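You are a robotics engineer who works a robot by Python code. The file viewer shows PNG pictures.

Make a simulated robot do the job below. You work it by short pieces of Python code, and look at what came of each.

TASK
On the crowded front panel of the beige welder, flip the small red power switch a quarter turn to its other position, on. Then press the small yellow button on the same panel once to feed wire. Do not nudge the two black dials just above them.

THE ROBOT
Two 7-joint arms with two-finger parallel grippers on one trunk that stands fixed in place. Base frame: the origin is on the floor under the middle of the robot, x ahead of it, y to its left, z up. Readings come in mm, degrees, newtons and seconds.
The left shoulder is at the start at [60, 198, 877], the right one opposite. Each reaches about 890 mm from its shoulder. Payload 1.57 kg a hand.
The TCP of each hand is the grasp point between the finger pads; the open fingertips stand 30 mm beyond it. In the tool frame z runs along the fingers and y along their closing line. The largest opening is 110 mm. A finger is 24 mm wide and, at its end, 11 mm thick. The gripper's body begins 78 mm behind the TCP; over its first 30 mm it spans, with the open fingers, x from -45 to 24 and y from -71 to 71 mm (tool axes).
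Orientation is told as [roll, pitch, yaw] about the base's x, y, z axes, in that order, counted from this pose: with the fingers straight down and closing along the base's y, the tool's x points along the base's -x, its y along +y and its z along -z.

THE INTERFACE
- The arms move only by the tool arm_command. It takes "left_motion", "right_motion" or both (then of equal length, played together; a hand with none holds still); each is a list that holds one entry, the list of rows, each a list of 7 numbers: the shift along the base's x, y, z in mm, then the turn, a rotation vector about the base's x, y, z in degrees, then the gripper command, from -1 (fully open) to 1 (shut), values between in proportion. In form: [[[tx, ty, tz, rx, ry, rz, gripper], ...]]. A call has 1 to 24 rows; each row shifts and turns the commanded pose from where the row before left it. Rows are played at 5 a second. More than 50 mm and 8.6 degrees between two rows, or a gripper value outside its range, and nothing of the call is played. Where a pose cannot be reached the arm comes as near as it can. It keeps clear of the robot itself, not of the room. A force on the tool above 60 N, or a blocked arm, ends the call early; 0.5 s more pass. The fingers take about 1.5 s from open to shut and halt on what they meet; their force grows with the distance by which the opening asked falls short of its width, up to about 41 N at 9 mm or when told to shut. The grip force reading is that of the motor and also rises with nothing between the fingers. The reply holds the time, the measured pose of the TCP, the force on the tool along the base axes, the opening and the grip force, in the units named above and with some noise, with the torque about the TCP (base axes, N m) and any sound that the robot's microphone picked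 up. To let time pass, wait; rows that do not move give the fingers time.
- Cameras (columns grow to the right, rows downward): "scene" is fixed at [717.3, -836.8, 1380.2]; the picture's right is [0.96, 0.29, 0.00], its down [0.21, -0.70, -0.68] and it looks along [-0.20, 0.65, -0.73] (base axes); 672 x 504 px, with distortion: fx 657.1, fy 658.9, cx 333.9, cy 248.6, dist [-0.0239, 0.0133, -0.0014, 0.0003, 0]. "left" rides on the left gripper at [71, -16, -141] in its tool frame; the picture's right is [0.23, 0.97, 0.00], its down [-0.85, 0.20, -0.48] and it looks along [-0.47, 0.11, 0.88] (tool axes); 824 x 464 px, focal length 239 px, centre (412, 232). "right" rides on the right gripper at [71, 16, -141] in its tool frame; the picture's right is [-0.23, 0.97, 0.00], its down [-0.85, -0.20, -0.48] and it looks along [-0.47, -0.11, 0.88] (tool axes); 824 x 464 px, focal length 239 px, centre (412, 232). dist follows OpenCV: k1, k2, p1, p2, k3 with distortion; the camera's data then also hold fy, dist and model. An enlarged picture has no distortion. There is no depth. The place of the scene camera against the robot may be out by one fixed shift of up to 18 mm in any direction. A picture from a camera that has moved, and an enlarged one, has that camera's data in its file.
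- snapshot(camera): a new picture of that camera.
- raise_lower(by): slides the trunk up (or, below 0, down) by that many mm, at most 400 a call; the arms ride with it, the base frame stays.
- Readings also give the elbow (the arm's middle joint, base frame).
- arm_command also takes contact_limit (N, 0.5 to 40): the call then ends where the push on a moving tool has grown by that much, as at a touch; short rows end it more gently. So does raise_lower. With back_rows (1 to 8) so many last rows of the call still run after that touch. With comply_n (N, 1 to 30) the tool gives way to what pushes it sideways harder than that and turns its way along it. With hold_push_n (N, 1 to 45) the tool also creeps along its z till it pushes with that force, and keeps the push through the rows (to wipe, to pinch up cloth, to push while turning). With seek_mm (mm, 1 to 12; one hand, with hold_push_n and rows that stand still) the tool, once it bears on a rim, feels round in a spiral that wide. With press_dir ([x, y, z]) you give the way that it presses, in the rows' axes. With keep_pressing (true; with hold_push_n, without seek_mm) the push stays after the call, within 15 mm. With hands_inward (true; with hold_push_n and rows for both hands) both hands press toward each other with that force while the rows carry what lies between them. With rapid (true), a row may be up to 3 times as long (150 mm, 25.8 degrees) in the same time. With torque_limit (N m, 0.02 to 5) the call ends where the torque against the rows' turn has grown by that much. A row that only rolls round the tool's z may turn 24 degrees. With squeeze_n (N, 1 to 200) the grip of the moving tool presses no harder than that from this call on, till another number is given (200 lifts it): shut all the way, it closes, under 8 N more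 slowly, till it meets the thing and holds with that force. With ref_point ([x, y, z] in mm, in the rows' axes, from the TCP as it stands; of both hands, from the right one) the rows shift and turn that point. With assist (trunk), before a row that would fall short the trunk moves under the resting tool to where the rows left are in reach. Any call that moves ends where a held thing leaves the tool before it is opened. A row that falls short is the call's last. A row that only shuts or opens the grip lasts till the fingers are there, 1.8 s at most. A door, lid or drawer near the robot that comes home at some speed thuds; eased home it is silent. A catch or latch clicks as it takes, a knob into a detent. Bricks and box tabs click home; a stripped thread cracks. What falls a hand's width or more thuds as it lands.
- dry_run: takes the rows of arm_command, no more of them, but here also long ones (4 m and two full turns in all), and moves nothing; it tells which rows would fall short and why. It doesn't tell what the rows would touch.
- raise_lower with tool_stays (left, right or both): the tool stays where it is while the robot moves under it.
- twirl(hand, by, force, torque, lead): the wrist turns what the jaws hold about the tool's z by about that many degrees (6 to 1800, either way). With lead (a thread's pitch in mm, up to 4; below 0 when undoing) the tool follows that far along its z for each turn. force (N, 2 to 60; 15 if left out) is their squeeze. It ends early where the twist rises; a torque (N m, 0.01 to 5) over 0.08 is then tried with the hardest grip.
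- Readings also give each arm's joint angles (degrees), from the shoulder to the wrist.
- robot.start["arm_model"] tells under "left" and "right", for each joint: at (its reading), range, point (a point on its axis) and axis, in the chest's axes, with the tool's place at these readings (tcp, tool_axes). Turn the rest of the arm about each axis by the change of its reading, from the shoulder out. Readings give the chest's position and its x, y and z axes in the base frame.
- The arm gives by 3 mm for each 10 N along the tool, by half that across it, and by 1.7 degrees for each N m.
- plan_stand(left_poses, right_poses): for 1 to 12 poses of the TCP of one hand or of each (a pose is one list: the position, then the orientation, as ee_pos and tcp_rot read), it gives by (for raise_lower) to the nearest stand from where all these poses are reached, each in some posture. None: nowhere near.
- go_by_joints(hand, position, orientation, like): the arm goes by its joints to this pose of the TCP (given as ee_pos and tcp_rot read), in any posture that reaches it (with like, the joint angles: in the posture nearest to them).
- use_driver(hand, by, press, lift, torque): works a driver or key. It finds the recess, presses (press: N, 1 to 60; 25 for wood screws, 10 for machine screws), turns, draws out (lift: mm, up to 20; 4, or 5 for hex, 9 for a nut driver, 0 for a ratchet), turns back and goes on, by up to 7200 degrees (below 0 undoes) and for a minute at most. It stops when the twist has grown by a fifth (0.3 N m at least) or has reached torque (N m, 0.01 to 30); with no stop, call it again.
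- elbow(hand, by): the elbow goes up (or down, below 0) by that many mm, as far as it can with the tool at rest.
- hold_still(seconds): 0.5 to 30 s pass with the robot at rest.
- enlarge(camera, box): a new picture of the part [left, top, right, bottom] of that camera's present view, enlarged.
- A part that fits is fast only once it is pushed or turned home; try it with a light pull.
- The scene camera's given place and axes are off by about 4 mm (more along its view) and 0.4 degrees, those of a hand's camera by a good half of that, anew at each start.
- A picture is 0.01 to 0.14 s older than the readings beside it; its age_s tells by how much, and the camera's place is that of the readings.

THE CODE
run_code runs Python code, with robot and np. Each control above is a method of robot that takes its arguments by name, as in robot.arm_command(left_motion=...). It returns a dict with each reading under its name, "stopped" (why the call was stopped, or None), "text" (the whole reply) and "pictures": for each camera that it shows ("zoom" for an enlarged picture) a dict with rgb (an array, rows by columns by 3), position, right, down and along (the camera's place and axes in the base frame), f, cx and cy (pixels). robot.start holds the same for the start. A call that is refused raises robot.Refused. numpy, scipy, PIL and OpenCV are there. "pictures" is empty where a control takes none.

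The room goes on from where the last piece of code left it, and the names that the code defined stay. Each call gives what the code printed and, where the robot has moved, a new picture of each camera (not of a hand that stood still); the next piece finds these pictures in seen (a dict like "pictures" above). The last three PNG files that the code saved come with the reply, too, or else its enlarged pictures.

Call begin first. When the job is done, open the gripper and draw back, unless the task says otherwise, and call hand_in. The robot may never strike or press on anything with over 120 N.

Request:
begin()

```text
The code runs in /workdir/runs/start0.
time: 0.0
left_ee_pos: [461.7, 24.2, 659.3]
left_tcp_rot: [0.1, 0.2, -0.1]
left_ft_force: [-0.4, 0.3, -0.3]
left_moment: [0.0, -0.03, -0.02]
left_width: 110.0
left_grasp_force: 0.1
left_joint angles: [-38.5, 39.2, -18.3, 108.1, -10.2, 42.7, 31.3]
left_elbow: [240.5, 150.5, 1127.0]
right_ee_pos: [463.4, -308.4, 748.2]
right_tcp_rot: [0.0, 0.1, 0.0]
right_ft_force: [0.5, 0.0, 0.4]
right_moment: [0.01, 0.05, 0.02]
right_width: 110.1
right_grasp_force: 0.1
right_joint angles: [-1.6, 13.1, -11.6, 109.1, -20.7, 56.3, 1.7]
right_elbow: [162.4, -303.1, 1148.1]
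trunk travel left (down, up): [-325.0, 265.0]
chest position: [2.0, -1.3, 877.4]
chest axes: [[1.0, -0.0002, -0.0017], [0.0002, 1.0, 0.0008], [0.0017, -0.0008, 1.0]]
at 0 s; pictures: scene, right, left
```

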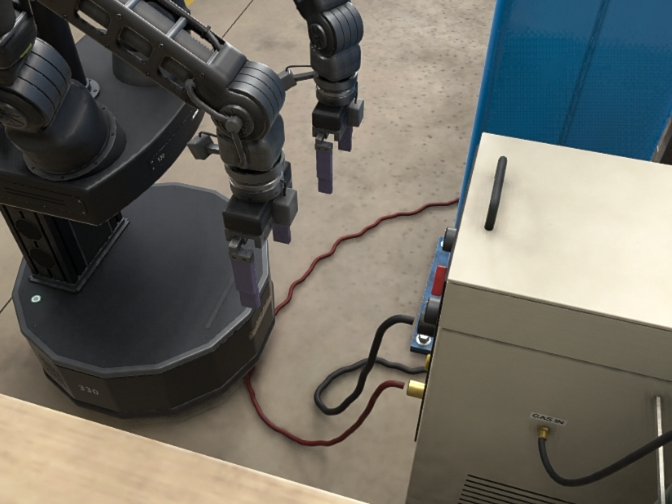

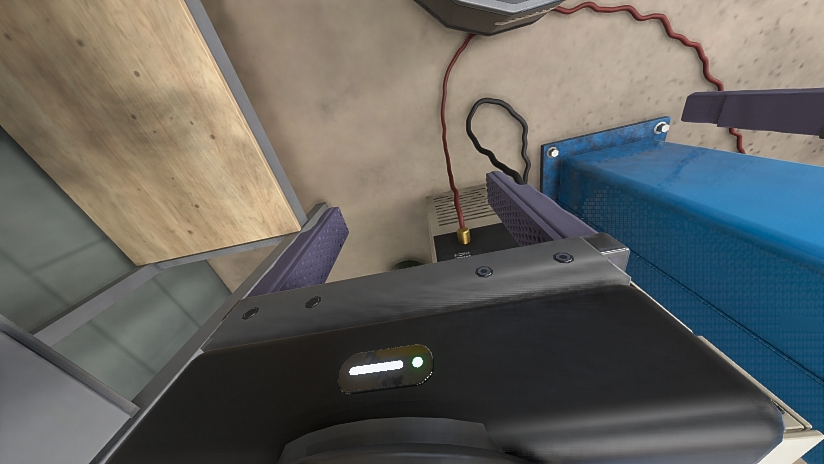

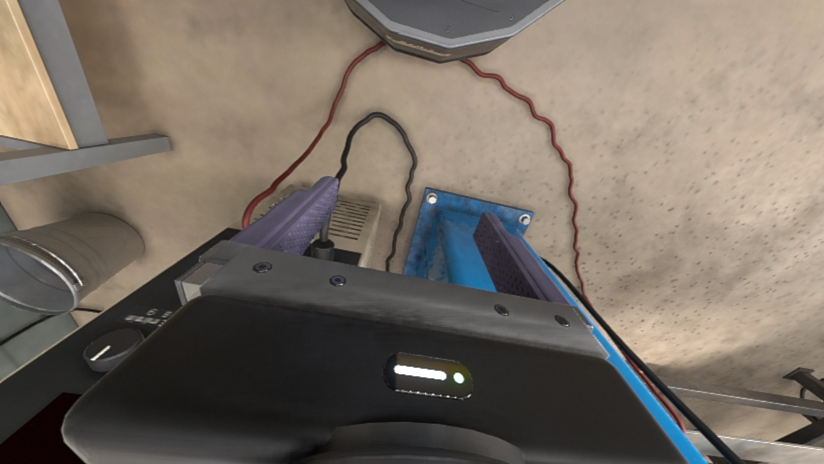

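```python
print(robot.start.keys())
for k,v in robot.start.items():
    if k not in('pictures','text'): print(k,v)
for c,p in robot.start['pictures'].items():
    print(c,{k:v for k,v in p.items() if k!='rgb'})
r=robot.enlarge(camera='scene',box=[380,180,530,440])
```

```text
dict_keys(['stopped', 'text', 'time', 'left_ee_pos', 'left_tcp_rot', 'left_ft_force', 'left_moment', 'left_width', 'left_grasp_force', 'left_joint angles', 'left_elbow', 'right_ee_pos', 'right_tcp_rot', 'right_ft_force', 'right_moment', 'right_width', 'right_grasp_force', 'right_joint angles', 'right_elbow', 'trunk travel left (down, up)', 'chest position', 'chest axes', 'pictures', 'arm_model'])
stopped None
time 0.0
left_ee_pos [461.7, 24.2, 659.3]
left_tcp_rot [0.1, 0.2, -0.1]
left_ft_force [-0.4, 0.3, -0.3]
left_moment [0.0, -0.03, -0.02]
left_width 110.0
left_grasp_force 0.1
left_joint angles [-38.5, 39.2, -18.3, 108.1, -10.2, 42.7, 31.3]
left_elbow [240.5, 150.5, 1127.0]
right_ee_pos [463.4, -308.4, 748.2]
right_tcp_rot [0.0, 0.1, 0.0]
right_ft_force [0.5, 0.0, 0.4]
right_moment [0.01, 0.05, 0.02]
right_width 110.1
right_grasp_force 0.1
right_joint angles [-1.6, 13.1, -11.6, 109.1, -20.7, 56.3, 1.7]
right_elbow [162.4, -303.1, 1148.1]
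trunk travel left (down, up) [-325.0, 265.0]
chest position [2.0, -1.3, 877.4]
chest axes [[1.0, -0.0002, -0.0017], [0.0002, 1.0, 0.0008], [0.0017, -0.0008, 1.0]]
arm_model {'left': {'at': [-38.52, 39.23, -18.32, 108.08, -10.21, 42.67, 31.34], 'range': [[-129.0, 129.0], [-84.0, 118.0], [-147.0, 147.0], [2.0, 147.0], [-164.0, 164.0], [-81.0, 81.0], [-172.0, 172.0]], 'point': [[58.8, 144.0, -150.3], [58.6, 199.1, 0.2], [104.1, 189.5, 80.0], [238.4, 152.5, 248.5], [326.2, 106.6, 194.0], [458.4, 26.1, 26.9], [458.6, 26.0, -43.1]], 'axis': [[-0.0016, 0.3436, 0.9391], [0.6232, 0.7348, -0.2678], [-0.4935, 0.1037, -0.8636], [0.4009, 0.9082, -0.12], [-0.5806, 0.3532, 0.7336], [0.5202, 0.854, 0.0005], [-0.0024, 0.0008, 1.0]], 'slides': [False, False, False, False, False, False, False], 'tcp': [459.0, 25.9, -216.1], 'tool_axes': [[-1.0, 0.0002, -0.0024], [0.0002, 1.0, -0.0008], [0.0024, -0.0008, -1.0]]}, 'right': {'at': [-1.56, 13.06, -11.61, 109.14, -20.74, 56.32, 1.65], 'range': [[-129.0, 129.0], [-84.0, 118.0], [-147.0, 147.0], [2.0, 147.0], [-164.0, 164.0], [-81.0, 81.0], [-172.0, 172.0]], 'point': [[58.8, -142.9, -150.1], [58.6, -197.8, 0.5], [79.3, -228.0, 85.3], [162.3, -301.8, 273.6], [270.6, -311.6, 242.4], [460.4, -306.2, 116.5], [460.6, -306.3, 46.5]], 'axis': [[0.0016, 0.3422, -0.9396], [-0.0277, 0.9393, 0.342], [0.2244, -0.3276, 0.9178], [0.1689, 0.9406, 0.2944], [0.8331, 0.0234, -0.5527], [-0.0286, 0.9996, -0.0008], [0.0022, -0.0007, -1.0]], 'slides': [False, False, False, False, False, False, False], 'tcp': [460.9, -306.4, -126.5], 'tool_axes': [[-1.0, 0.0002, -0.0022], [0.0002, 1.0, -0.0007], [0.0022, -0.0007, -1.0]]}}
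scene {'position': array([ 717.3, -836.8, 1380.2]), 'right': array([0.9565, 0.2917, 0.    ]), 'down': array([ 0.2131, -0.6988, -0.6828]), 'along': array([-0.1992,  0.6531, -0.7306]), 'f': 657.1, 'cx': 333.9, 'cy': 248.6, 'fy': 658.9, 'dist': array([-0.0239,  0.0133, -0.0014,  0.0003,  0.    ]), 'model': 'radial', 'age_s': 0.031}
right {'position': array([ 393.7, -290. ,  887.7]), 'right': array([0.2268, 0.9739, 0.0014]), 'down': array([ 0.8556, -0.2   ,  0.4773]), 'along': array([ 0.4651, -0.1071, -0.8788]), 'f': 239.1, 'cx': 412.0, 'cy': 232.0, 'age_s': 0.038}
left {'position': array([391.3,   7.3, 798.5]), 'right': array([-0.2262,  0.974 ,  0.0012]), 'down': array([0.8558, 0.1981, 0.4779]), 'along': array([ 0.4653,  0.1091, -0.8784]), 'f': 239.1, 'cx': 412.0, 'cy': 232.0, 'age_s': 0.049}
at 0 s; pictures: 002_zoom.png
```

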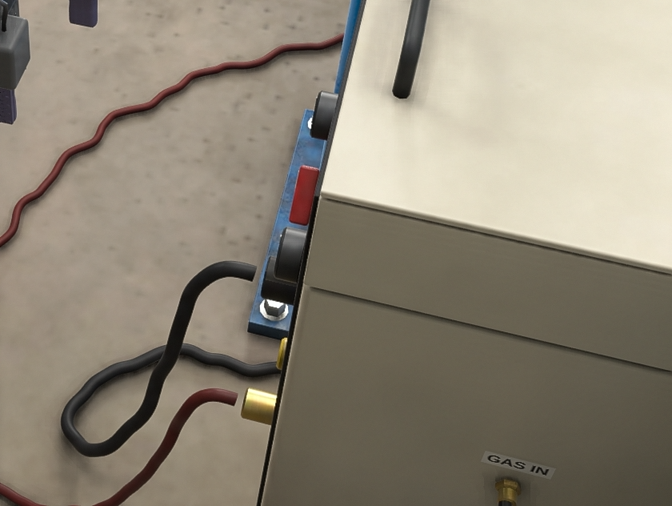

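```python
from scipy.spatial.transform import Rotation as Rot
from PIL import Image
import cv2
R0=np.array([[-1,0,0],[0,1,0],[0,0,-1.]])
def Rof(rpy): return Rot.from_euler('xyz',rpy,degrees=True).as_matrix()@R0
def rpyof(R): return Rot.from_matrix(R@R0.T).as_euler('xyz',degrees=True)
S={'last':robot.start}
grip={'left':-1,'right':-1}
def upd(r):
    if 'left_ee_pos' in r or 'right_ee_pos' in r:
        S['last']={**S['last'],**r}
    return r
def pose(h):
    r=S['last']; return np.array(r[h+'_ee_pos'],float),Rof(r[h+'_tcp_rot'])
def rows_to(h,p,R=None,g=None,step=40,ang=7.5,n=None):
    p0,Rc=pose(h)
    if R is None: R=Rc
    d=np.array(p,float)-p0
    rv=Rot.from_matrix(R@Rc.T).as_rotvec(degrees=True)
    if n is None: n=max(1,int(np.ceil(max(np.linalg.norm(d)/step,np.linalg.norm(rv)/ang))))
    g=grip[h] if g is None else g
    return [[*map(float,d/n),*map(float,rv/n),g] for _ in range(n)]
def show(r,h):
    print('t',r.get('time'),'stopped',r.get('stopped'))
    for k in ['ee_pos','tcp_rot','ft_force','moment','width','grasp_force','joint angles','elbow']:
        print(' ',k,r.get(h+'_'+k),end=';')
    print()
    for l in r['text'].split('\n'):
        if not l.startswith(('left_','right_','time','chest','trunk')): print('  >',l)
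def move(h,p,R=None,g=None,step=40,ang=7.5,**kw):
    rows=rows_to(h,p,R,g,step,ang)
    if g is not None: grip[h]=g
    for i in range(0,len(rows),24):
        r=upd(robot.arm_command(**{h+'_motion':[rows[i:i+24]]},**kw))
        if r['stopped']: break
    show(r,h); return r
def dry(h,p,R=None):
    r=robot.dry_run(**{h+'_motion':[rows_to(h,p,R)]}); print(r['text'])
def ray(pic,u,v):
    if 'dist' in pic:
        K=np.array([[pic['f'],0,pic['cx']],[0,pic['fy'],pic['cy']],[0,0,1]])
        x,y=cv2.undistortPoints(np.array([[[u,v]]],float),K,np.array(pic['dist']))[0,0]
    else:
        x=(u-pic['cx'])/pic['f']; y=(v-pic['cy'])/pic.get('fy',pic['f'])
    d=np.array(pic['along'])+x*np.array(pic['right'])+y*np.array(pic['down'])
    return np.array(pic['position'],float),d/np.linalg.norm(d)
def tri(obs):
    A=np.zeros((3,3));b=np.zeros(3)
    rs=[ray(*o) for o in obs]
    for o,d in rs:
        M=np.eye(3)-np.outer(d,d);A+=M;b+=M@o
    X=np.linalg.solve(A,b)
    return X,[round(float(np.linalg.norm(np.cross(X-o,d))),1) for o,d in rs]
def proj(pic,X):
    d=np.array(X)-pic['position'];z=d@pic['along']
    return pic['cx']+pic['f']*(d@pic['right'])/z, pic['cy']+pic.get('fy',pic['f'])*(d@pic['down'])/z
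np.set_printoptions(precision=1,suppress=True)
dry('left',[440,150,680],Rof([0,-65,-30]))
dry('right',[500,-200,650],Rof([0,-75,0]))
dry('right',[500,-150,620],Rof([0,-90,0]))
```

```text
left hand would fall short: row 6, 7, 8, 9, 10 (row 6: joint 4 at its end (1 is at the shoulder); short by 3.0 mm and 1.0 degrees; the last pose is in reach with the trunk moved by 100.0 mm; with assist the robot looks for a place from which the rows are in reach)
right hand would fall short: row 8, 9, 10, 11 (row 8: joint 4 at its end (1 is at the shoulder); short by 12.0 mm and 6.0 degrees; another posture of the arm reaches the last pose; with assist the robot looks for a place from which the rows are in reach)
right hand would fall short: row 7, 8, 9, 10, 11, 12, 13 (row 7: joint 4 at its end (1 is at the shoulder); short by 10.0 mm and 4.0 degrees; another posture of the arm reaches the last pose; with assist the robot looks for a place from which the rows are in reach)
at 0 s; pictures: scene
```

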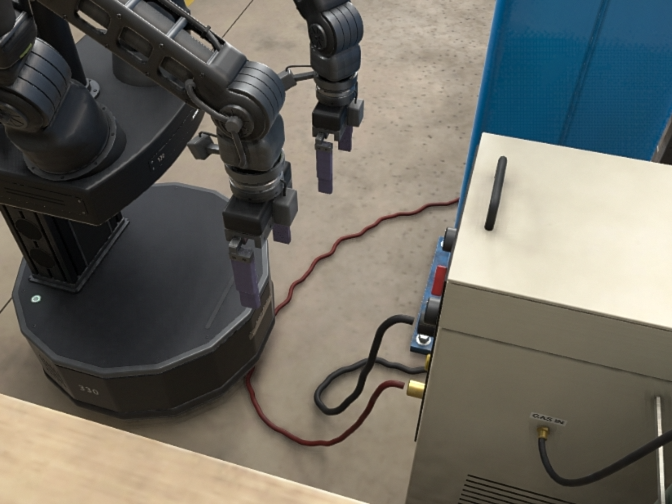

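```python
dry('left',[490,90,660],Rof([0,-50,-35]))
dry('right',[540,-220,680],Rof([0,-65,0]))
dry('right',[560,-200,650],Rof([0,-80,0]))
dry('right',[580,-180,650],Rof([0,-90,0]))
print(robot.plan_stand(right_poses=[[580,-170,620,0,-90,0],[680,-170,620,0,-90,0]])['text'])
```

```text
every row is in reach
every row is in reach
every row is in reach
every row is in reach
by: 0.0
at 0 s; pictures: scene
```

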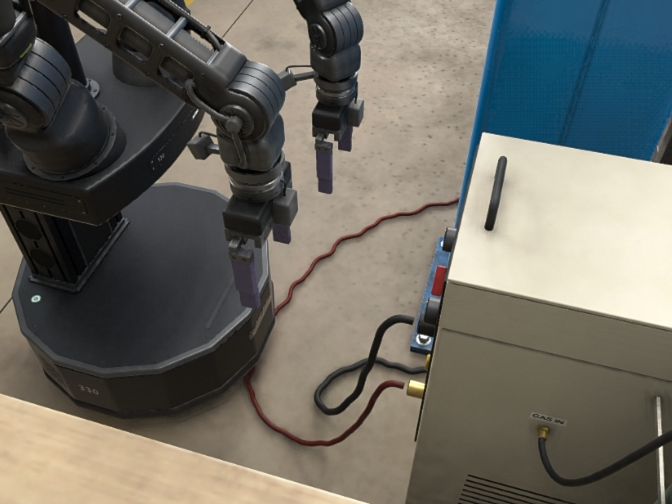

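```python
r=move('left',[490,90,660],Rof([0,-50,-35]))
r=move('right',[550,-200,680],Rof([0,-72,0]))
```

```text
t 2.9 stopped None
  ee_pos [488.8, 91.5, 659.6];  tcp_rot [-0.4, -50.0, -34.6];  ft_force [0.3, 0.1, 0.0];  moment [0.01, -0.01, 0.02];  width 110.0;  grasp_force 0.1;  joint angles [-31.4, 31.2, -36.1, 141.5, -42.0, -39.1, 8.8];  elbow [227.5, 209.2, 1135.3];
  > left joints allow a turn about the tool's z of: [230.0, -340.0]
t 6.8 stopped None
  ee_pos [548.9, -198.2, 679.9];  tcp_rot [-0.5, -72.0, 0.5];  ft_force [0.6, 0.0, -0.5];  moment [-0.01, -0.03, 0.02];  width 110.1;  grasp_force 0.0;  joint angles [-48.9, 62.8, -53.4, 141.0, 3.7, -71.8, 27.7];  elbow [266.4, -58.5, 1057.2];
  > right joints allow a turn about the tool's z of: [300.0, -120.0]
at 7 s; pictures: scene, right, left
```

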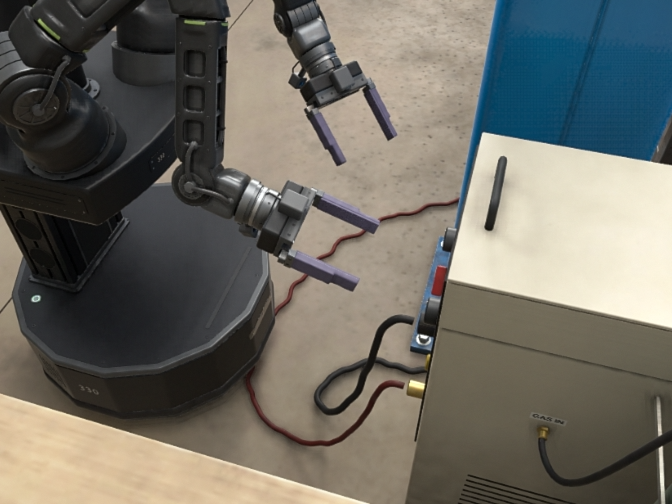

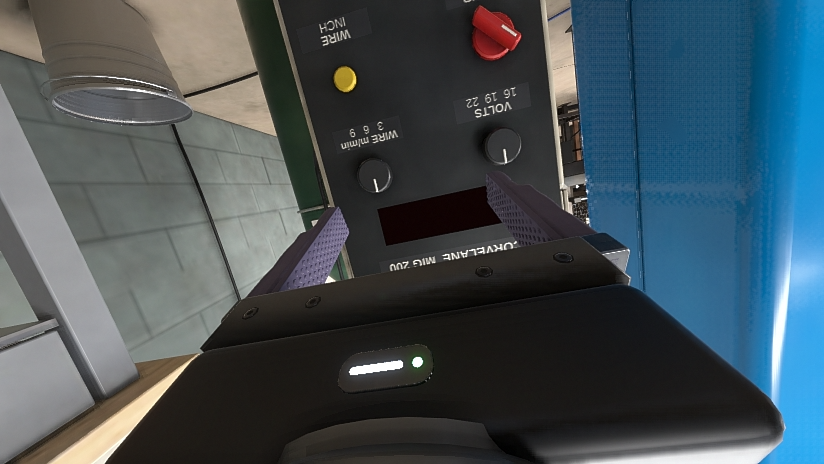

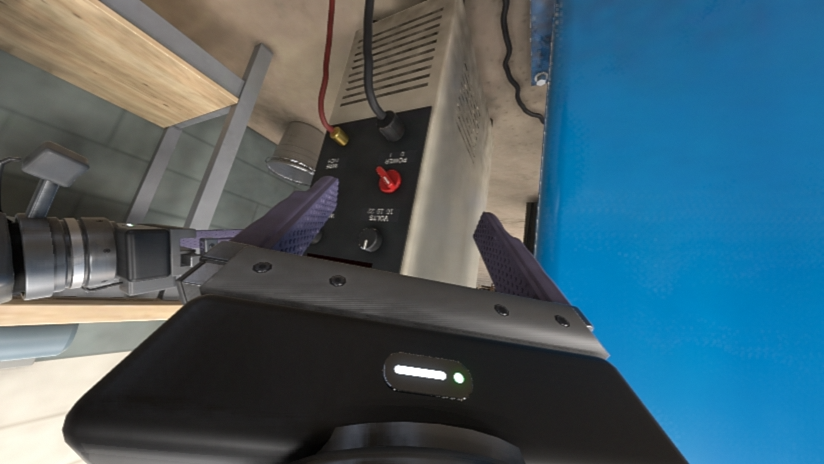

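```python
P1=dict(seen)
z1=robot.enlarge(camera='right',box=[300,0,560,220])['pictures']['zoom']
Image.fromarray(z1['rgb']).rotate(180).save('a.png')
r=upd(robot.raise_lower(by=-110)); show(r,'right')
z2=robot.enlarge(camera='right',box=[300,20,580,250])['pictures']['zoom']
Image.fromarray(z2['rgb']).rotate(180).save('b.png')
```

```text
t 8.7 stopped None
  ee_pos [549.8, -198.6, 571.7];  tcp_rot [-0.5, -72.0, 0.6];  ft_force [0.6, 0.1, -0.9];  moment [0.0, -0.03, -0.03];  width 110.1;  grasp_force 0.0;  joint angles [-49.3, 62.9, -53.8, 141.0, 3.6, -71.6, 28.1];  elbow [265.8, -55.7, 946.5];
at 9 s; pictures: scene, right, left, a.png, b.png
```

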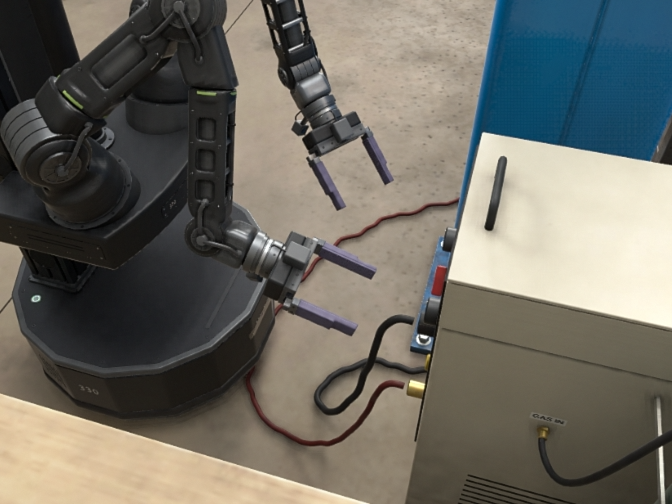

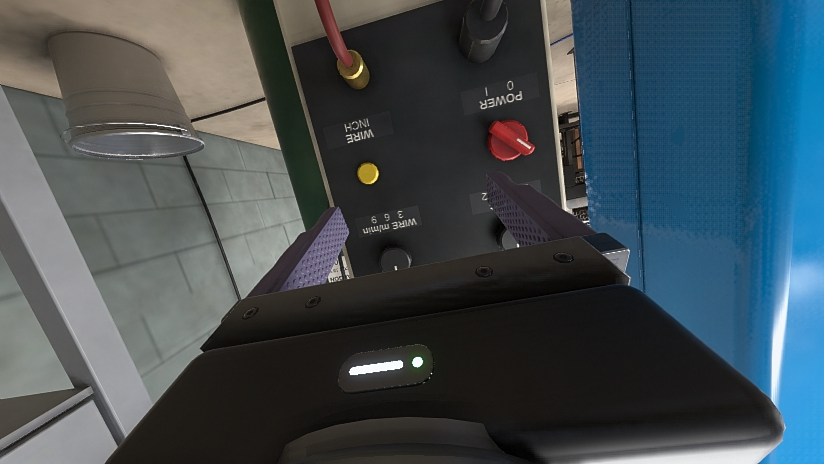

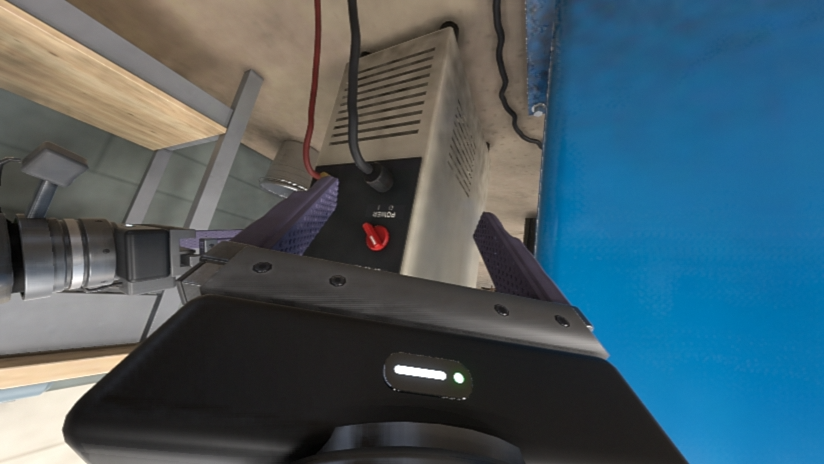

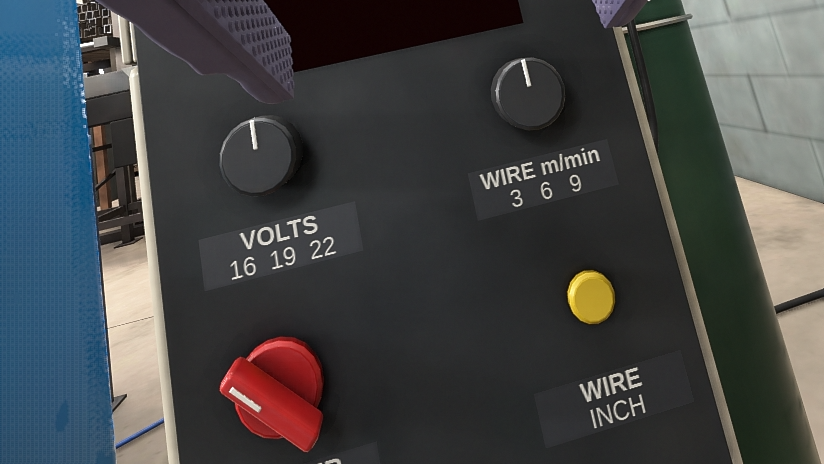

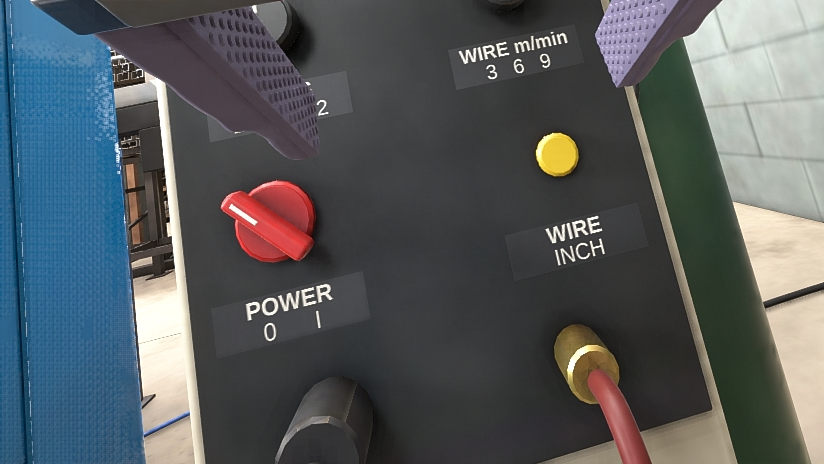

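```python
P2=dict(seen)
def f(u,v): return (823-u,463-v)
pts={'yellow':((592,298),(559,154)),'mark_out':((231,389),(231,207)),'mark_in':((260,410),(256,222)),
'disc':((277,388),(275,221)),'6':((547,190),(518,67)),'H':((638,407),(599,246)),'I_inch':((593,417),(558,255))}
for k,(a,b) in pts.items(): print(k,tri([(z1,*f(*a)),(z2,*f(*b))]))
sift=cv2.SIFT_create()
g1=cv2.cvtColor(z1['rgb'],cv2.COLOR_RGB2GRAY);g2=cv2.cvtColor(z2['rgb'],cv2.COLOR_RGB2GRAY)
k1,d1=sift.detectAndCompute(g1,None);k2,d2=sift.detectAndCompute(g2,None)
for m,n in cv2.BFMatcher().knnMatch(d1,d2,k=2):
    if m.distance<0.7*n.distance:
        X,e=tri([(z1,*k1[m.queryIdx].pt),(z2,*k2[m.trainIdx].pt)])
        if 600<X[0]<800 and e[0]<2: print(X,e)
zl=robot.enlarge(camera='left',box=[320,150,440,270])['pictures']['zoom']
Image.fromarray(zl['rgb']).rotate(180).save('a.png')
```

```text
yellow (array([ 693.9, -254.3,  515.9]), [0.3, 0.3])
mark_out (array([673.3, -68.1, 530. ]), [0.6, 0.6])
mark_in (array([669.3, -81.4, 519.8]), [0.7, 0.7])
disc (array([693.5, -82.6, 515.6]), [0.3, 0.3])
6 (array([ 700.4, -244.1,  574.1]), [1.3, 1.3])
H (array([ 694.5, -264.7,  458.8]), [0.2, 0.2])
I_inch (array([ 697.1, -240. ,  458.8]), [0.5, 0.5])
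[ 698.5 -267.4  457.8] [0.7, 0.7]
[ 698.6 -268.7  470.5] [0.7, 0.7]
[ 690.7 -262.6  461.4] [0.7, 0.7]
[ 699.  -264.6  462.9] [0.7, 0.7]
[ 698.5 -262.   457.7] [0.7, 0.7]
[ 698.7 -266.   472.3] [0.8, 0.8]
[ 698.7 -266.   472.3] [0.8, 0.8]
[ 698.6 -263.7  468.6] [0.7, 0.7]
[ 698.2 -264.2  471.1] [0.7, 0.7]
[ 698.6 -264.1  471. ] [0.5, 0.5]
[ 698.1 -260.1  460.9] [0.8, 0.8]
[ 698.8 -264.1  474. ] [0.8, 0.8]
[ 698.5 -261.3  469.2] [0.7, 0.7]
[ 699.  -252.6  454.9] [0.7, 0.7]
[ 698.5 -257.1  472.1] [0.7, 0.7]
[ 697.9 -254.1  467.1] [0.7, 0.7]
[ 697.9 -254.1  467.1] [0.7, 0.7]
[ 698.4 -255.1  471.4] [0.7, 0.7]
[ 697.6 -252.7  467.5] [0.7, 0.7]
[ 698.6 -254.2  472.1] [0.8, 0.8]
[ 698.9 -254.7  473.9] [0.7, 0.7]
[ 698.  -248.6  454.1] [0.8, 0.8]
[ 698.3 -247.5  463.8] [0.8, 0.8]
[ 698.8 -250.7  474.2] [0.7, 0.7]
[ 697.8 -242.   457.8] [0.9, 0.9]
[ 698.8 -243.4  460.9] [0.7, 0.7]
[ 698.8 -243.4  460.9] [0.7, 0.7]
[ 697.6 -239.5  454.3] [0.7, 0.7]
[ 697.6 -239.5  454.3] [0.7, 0.7]
[ 699.4 -277.3  589.3] [0.6, 0.6]
[ 699.5 -276.1  587.4] [0.8, 0.8]
[ 699.5 -276.1  587.4] [0.8, 0.8]
[ 698.8 -275.1  587.3] [0.6, 0.6]
[ 698.8 -275.1  587.3] [0.6, 0.6]
[ 698.6 -239.7  467.1] [0.7, 0.7]
[ 695.7 -252.5  517. ] [0.6, 0.6]
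[ 698.2 -266.9  584.3] [0.8, 0.8]
[ 698.4 -264.4  581.5] [0.9, 0.9]
[ 699.4 -262.   574. ] [0.8, 0.8]
[ 699.4 -262.   574. ] [0.8, 0.8]
[ 699.4 -262.   574. ] [0.8, 0.8]
[ 698.8 -261.3  572.4] [0.8, 0.8]
[ 698.8 -265.2  587.6] [0.8, 0.8]
[ 699.7 -243.9  519.3] [1.2, 1.2]
[ 698.5 -261.3  587.6] [0.8, 0.8]
[ 698.5 -261.3  587.6] [0.8, 0.8]
[ 698.6 -257.8  581.4] [0.8, 0.8]
[ 699.  -259.5  588.7] [0.8, 0.8]
[ 699.  -259.5  588.7] [0.8, 0.8]
[ 699.1 -252.3  578.8] [0.8, 0.8]
[ 698.6 -250.7  587.6] [0.8, 0.8]
[ 698.5 -247.6  587.7] [0.9, 0.9]
[ 698.8 -244.5  581.4] [0.8, 0.8]
[ 698.4 -245.   589.1] [0.8, 0.8]
[ 698.9 -241.3  575. ] [0.8, 0.8]
[ 698.8 -241.9  582.2] [0.8, 0.8]
[ 698.8 -241.9  582.2] [0.8, 0.8]
[ 698.9 -241.2  587.1] [0.8, 0.8]
[ 698.9 -234.1  578.4] [0.8, 0.8]
[ 698.5 -233.4  584.4] [0.8, 0.8]
[ 698.7 -233.5  588.2] [0.6, 0.6]
[ 699.1 -233.5  591.1] [0.9, 0.9]
[ 698.6 -225.8  572.8] [0.8, 0.8]
[ 698.8 -228.   587.3] [0.8, 0.8]
[ 699.1 -226.4  585.7] [0.8, 0.8]
[ 698.3 -223.1  581.6] [0.8, 0.8]
[ 698.3 -220.8  584.4] [0.8, 0.8]
[ 699.  -221.   591.3] [0.8, 0.8]
[ 698.6 -212.4  587.7] [0.8, 0.8]
[ 698.6 -208.5  591.3] [0.8, 0.8]
[ 698.6 -208.5  591.3] [0.8, 0.8]
[ 698.9 -118.2  577.2] [0.8, 0.8]
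[671.3 -79.1 520.3] [0.7, 0.7]
[671.3 -79.1 520.3] [0.7, 0.7]
[689.1 -74.3 533. ] [0.5, 0.5]
[690.1 -72.1 533.9] [0.4, 0.4]
[692.9 -70.2 535. ] [0.6, 0.6]
[672. -69. 530.] [0.6, 0.6]
[672. -69. 530.] [0.6, 0.6]
[673.6 -66.3 524.2] [0.5, 0.5]
at 9 s; pictures: a.png
```

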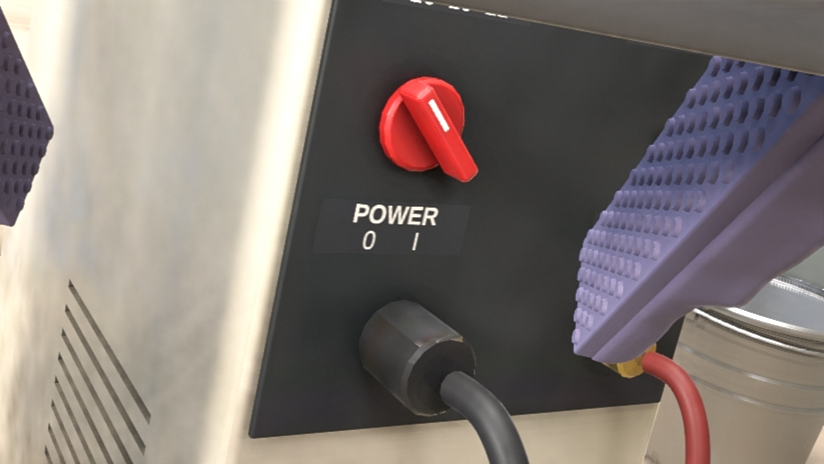

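```python
def ortho(pic,x,yc,zc,half=40,s=6,grid=10):
    n=int(2*half*s)
    yy=yc+half-(np.arange(n)+.5)/s; zz=zc+half-(np.arange(n)+.5)/s
    Y,Z=np.meshgrid(yy,zz)
    D=np.stack([np.full_like(Y,x),Y,Z],-1)-pic['position']
    w=D@pic['along']
    u=pic['cx']+pic['f']*(D@pic['right'])/w; v=pic['cy']+pic.get('fy',pic['f'])*(D@pic['down'])/w
    im=cv2.remap(np.ascontiguousarray(pic['rgb']),u.astype('f4'),v.astype('f4'),cv2.INTER_CUBIC)
    ov=im.copy()
    for k in np.arange(-(half//grid)*grid,half+1,grid):
        c=int((half+k)*s); col=(0,255,0) if k==0 else (0,200,255)
        cv2.line(ov,(c,0),(c,n),col,1);cv2.line(ov,(0,c),(n,c),col,1)
    return cv2.addWeighted(im,.6,ov,.4,0)
Image.fromarray(np.vstack([np.hstack([ortho(p,x,-83,516,s=5) for p in (z1,z2,zl)]) for x in (671,692)])).save('a.png')
r=move('left',[490,140,600],Rof([0,-50,-40]))
r=upd(robot.raise_lower(by=-110)); show(r,'right')
def Rroll(a): return Rot.from_rotvec([a,0,0],degrees=True).as_matrix()@Rof([0,-90,0])
rows=rows_to('right',[600,-83,516],Rroll(-45))
rows+=[[57,0,0,0,0,0,-1],[0,0,0,45,0,0,-1],[0,0,0,50,0,0,-1]]
print(robot.dry_run(right_motion=[rows])['text'])
```

```text
t 9.6 stopped None
  ee_pos [490.8, 139.9, 600.2];  tcp_rot [0.1, -50.2, -40.1];  ft_force [-0.4, -0.1, 0.5];  moment [0.0, 0.05, -0.02];  width 110.0;  grasp_force 0.0;  joint angles [-23.8, 16.5, -37.2, 139.2, -73.5, -30.8, 24.8];  elbow [173.1, 272.8, 1045.8];
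  > left joints allow a turn about the tool's z of: [210.0, -150.0]
t 11.5 stopped None
  ee_pos [548.4, -197.9, 461.3];  tcp_rot [-0.6, -72.0, 0.6];  ft_force [-0.3, 0.0, -0.4];  moment [-0.01, -0.02, -0.01];  width 110.1;  grasp_force 0.1;  joint angles [-49.0, 63.2, -53.5, 140.8, 3.8, -71.8, 28.0];  elbow [265.1, -56.2, 840.3];
every row is in reach
at 11 s; pictures: scene, right, left, a.png
```

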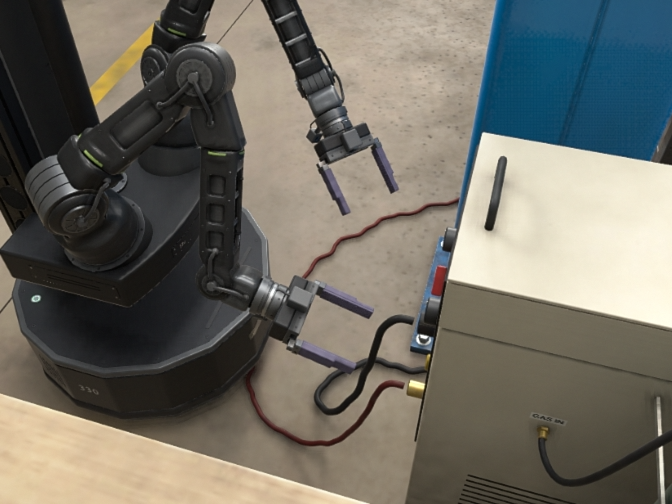

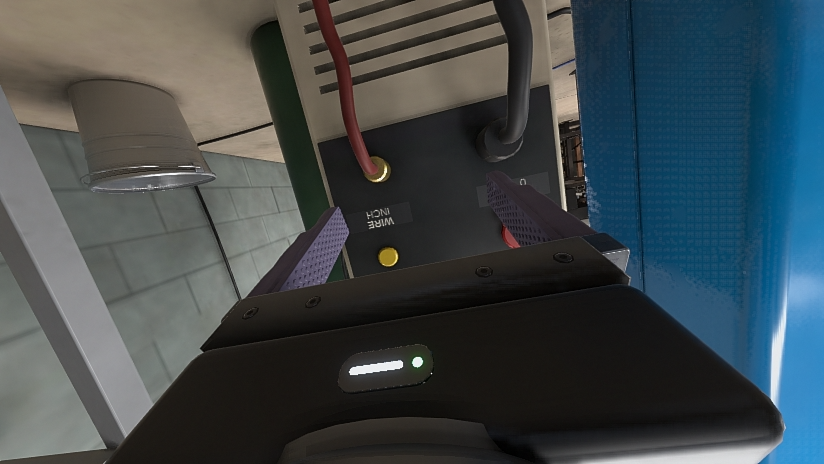

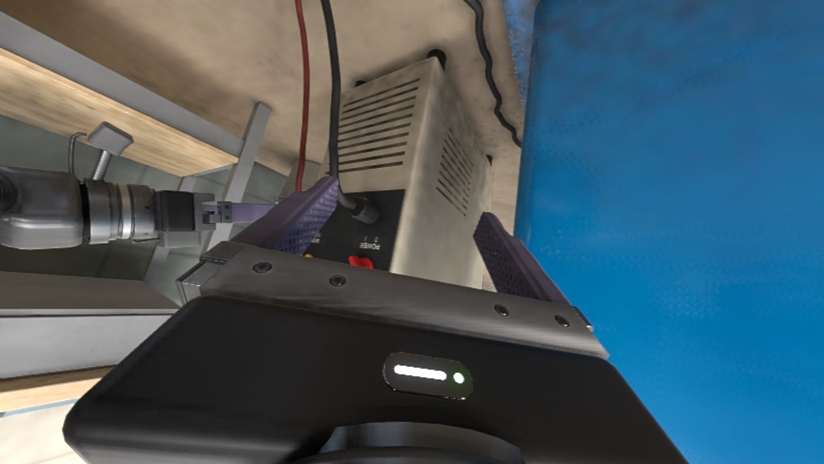

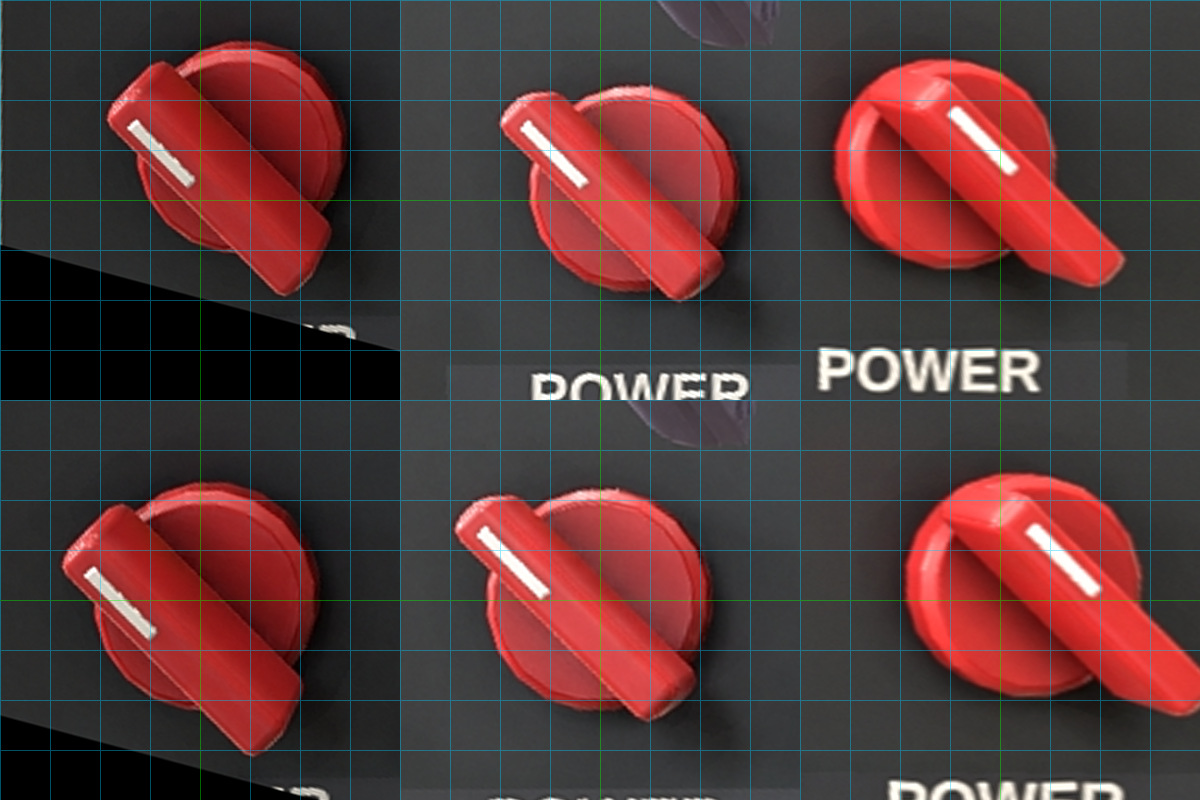

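```python
r=move('right',[555,-150,516],Rof([0,-85,0]),g=0.1)
r=move('right',[600,-83,516],Rroll(45))
r=upd(robot.hold_still(seconds=0.5)); show(r,'right')
def zoomat(cam,X,hw=60,pic=None):
    pic=pic or robot.snapshot(camera=cam)['pictures'][cam]
    u,v=proj(pic,X); hh=hw*464/824
    return robot.enlarge(camera=cam,box=[int(max(0,u-hw)),int(max(0,v-hh)),int(min(824,u+hw)),int(min(464,v+hh))])['pictures']['zoom']
za=zoomat('right',[685,-83,516],90); pa=pose('right')
r=move('right',[600,-83,516],Rroll(-45))
r=upd(robot.hold_still(seconds=0.5)); show(r,'right')
zb=zoomat('right',[685,-83,516],90); pb=pose('right')
Image.fromarray(np.vstack([np.hstack([ortho(p,x,-83,516,s=5) for p in (za,zb)]) for x in (671,692)])).save('a.png')
Image.fromarray(np.vstack([za['rgb'],zb['rgb']])).save('b.png')
```

```text
t 12.8 stopped None
  ee_pos [553.2, -154.7, 517.6];  tcp_rot [3.4, -84.7, -3.4];  ft_force [0.2, -0.5, -0.2];  moment [0.01, -0.03, -0.02];  width 49.7;  grasp_force 0.0;  joint angles [-57.0, 63.3, -50.5, 141.7, 18.1, -78.7, 25.4];  elbow [237.3, -27.2, 841.7];
  > right joints allow a turn about the tool's z of: [150.0, -90.0]
t 14.3 stopped None
  ee_pos [602.0, -79.4, 514.4];  tcp_rot [90.4, -45.0, -90.5];  ft_force [-0.2, -0.7, -0.8];  moment [0.03, 0.02, 0.0];  width 49.7;  grasp_force 0.0;  joint angles [-63.0, 73.0, -46.7, 127.3, 33.4, -71.2, 67.2];  elbow [219.4, 17.8, 807.5];
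  > right joints allow a turn about the tool's z of: [120.0, -70.0]
t 14.8 stopped None
  ee_pos [601.9, -79.6, 514.2];  tcp_rot [90.3, -45.1, -90.4];  ft_force [0.0, -0.9, 0.4];  moment [-0.01, 0.0, 0.04];  width 49.7;  grasp_force 0.2;  joint angles [-63.0, 73.0, -46.7, 127.4, 33.2, -71.3, 67.1];  elbow [219.9, 18.7, 806.2];
t 17.7 stopped None
  ee_pos [600.6, -81.9, 514.3];  tcp_rot [-90.4, -44.8, 90.3];  ft_force [0.6, 0.5, 0.5];  moment [0.0, 0.01, -0.02];  width 49.7;  grasp_force 0.1;  joint angles [-79.5, 96.8, -60.2, 127.6, 38.0, -56.4, 2.0];  elbow [145.1, 94.7, 709.9];
  > right joints allow a turn about the tool's z of: [210.0, 0.0]
t 18.2 stopped None
  ee_pos [600.6, -82.1, 514.5];  tcp_rot [-90.4, -44.9, 90.3];  ft_force [-0.4, -0.2, -0.2];  moment [-0.01, 0.01, -0.03];  width 49.7;  grasp_force 0.0;  joint angles [-79.5, 96.7, -60.2, 127.6, 38.0, -56.4, 2.1];  elbow [145.1, 94.7, 709.9];
at 18 s; pictures: scene, right, a.png, b.png
```

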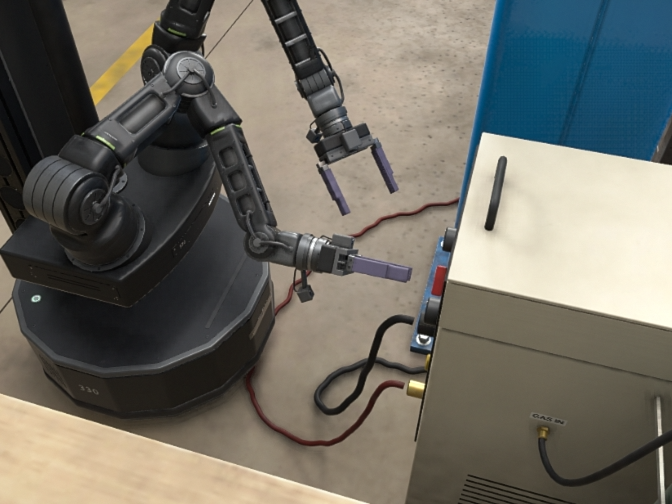

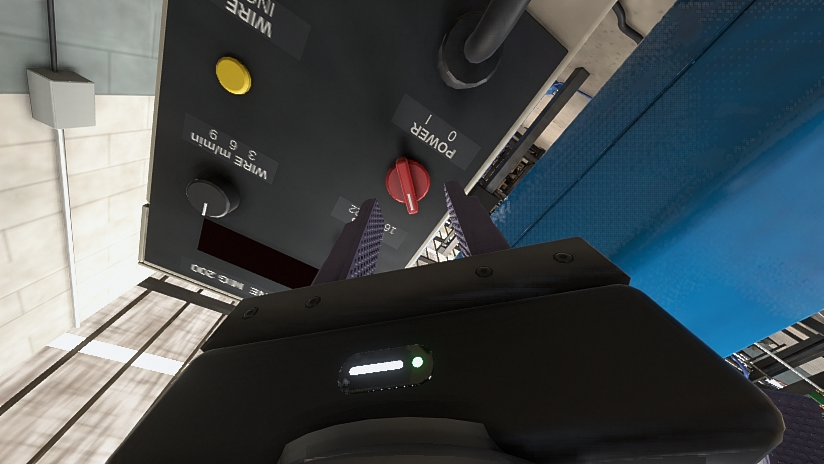

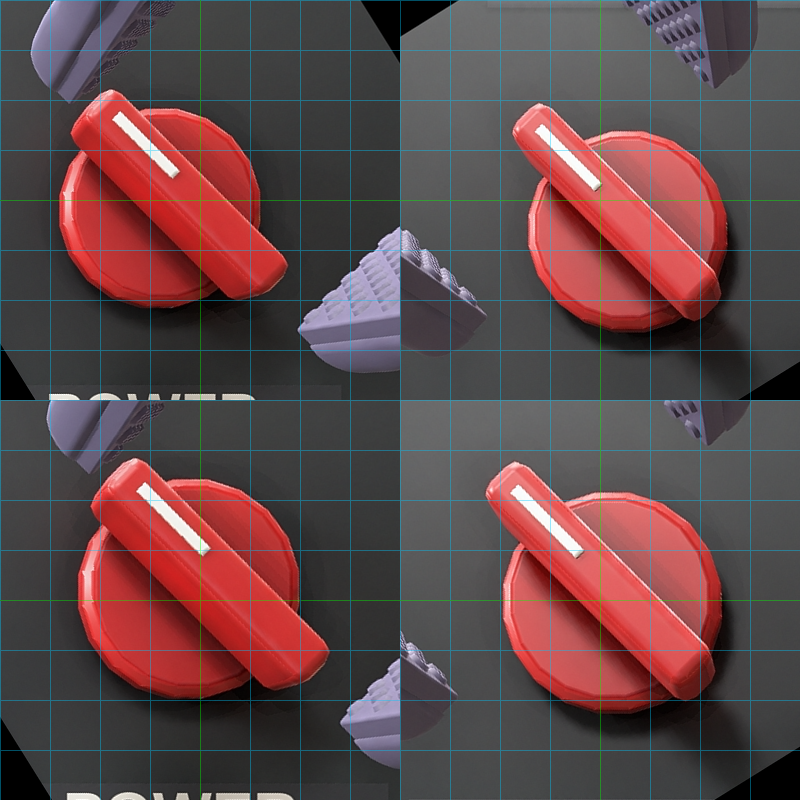

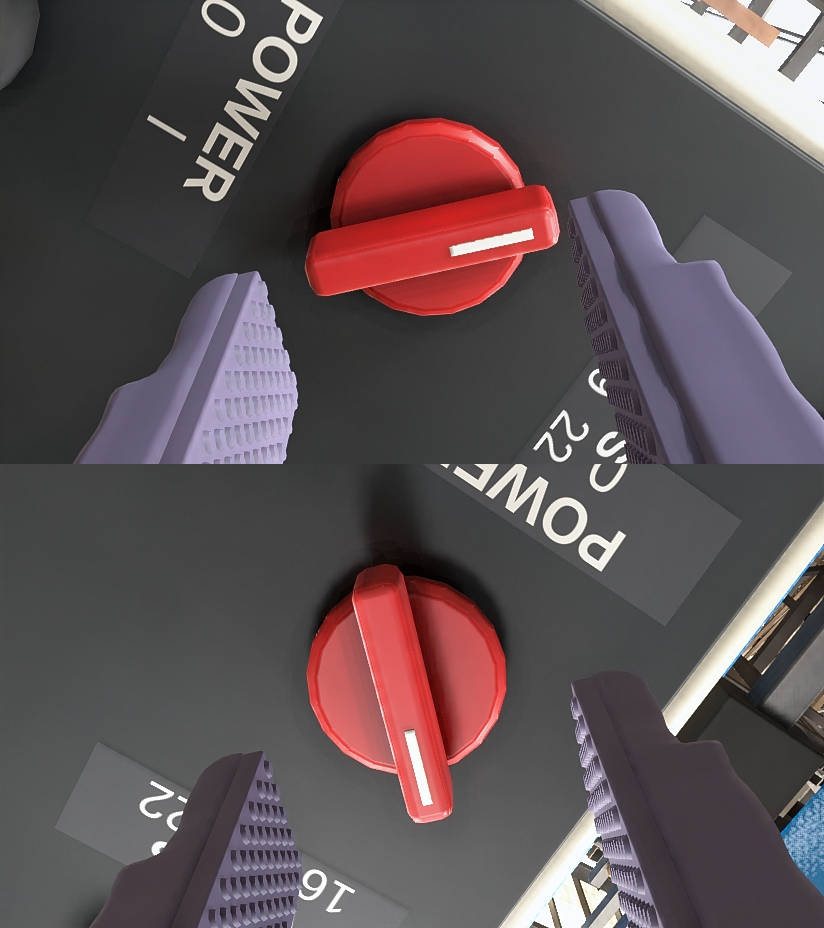

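```python
V=[]
def view():
    r=upd(robot.hold_still(seconds=0.5))
    z=robot.enlarge(camera='right',box=[170,0,650,270])['pictures']['zoom']
    V.append((z,pose('right'))); return z
view()
r=upd(robot.elbow(hand='right',by=130)); show(r,'right')
r=move('right',[600,-83,516],Rroll(0)); view()
r=move('right',[600,-83,516],Rroll(45)); view()
Image.fromarray(np.hstack([ortho(v[0],699,-150,516,half=150,s=1.6,grid=50) for v in V])).save('a.png')
```

```text
t 20.3 stopped None
  ee_pos [600.8, -82.0, 514.8];  tcp_rot [-90.5, -44.9, 90.3];  ft_force [-1.0, -0.2, 0.7];  moment [-0.02, -0.02, -0.03];  width 49.7;  grasp_force 0.1;  joint angles [-48.2, 61.7, -34.0, 127.7, 26.8, -80.2, -36.9];  elbow [266.0, -49.6, 836.0];
t 22.1 stopped None
  ee_pos [599.5, -84.0, 515.5];  tcp_rot [70.3, -89.8, -70.0];  ft_force [-0.2, 0.3, 0.0];  moment [0.01, -0.03, 0.01];  width 49.7;  grasp_force 0.0;  joint angles [-56.7, 67.0, -41.9, 128.2, 29.3, -75.5, 16.6];  elbow [242.5, -14.4, 827.4];
  > right joints allow a turn about the tool's z of: [160.0, -100.0]
t 24.6 stopped None
  ee_pos [600.4, -81.4, 516.5];  tcp_rot [89.8, -45.0, -90.2];  ft_force [0.4, -0.7, -0.2];  moment [0.01, -0.02, -0.02];  width 49.7;  grasp_force 0.1;  joint angles [-62.0, 71.3, -46.0, 128.0, 32.4, -71.9, 66.1];  elbow [223.4, 13.5, 815.5];
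  > right joints allow a turn about the tool's z of: [120.0, -80.0]
at 25 s; pictures: scene, right, a.png
```

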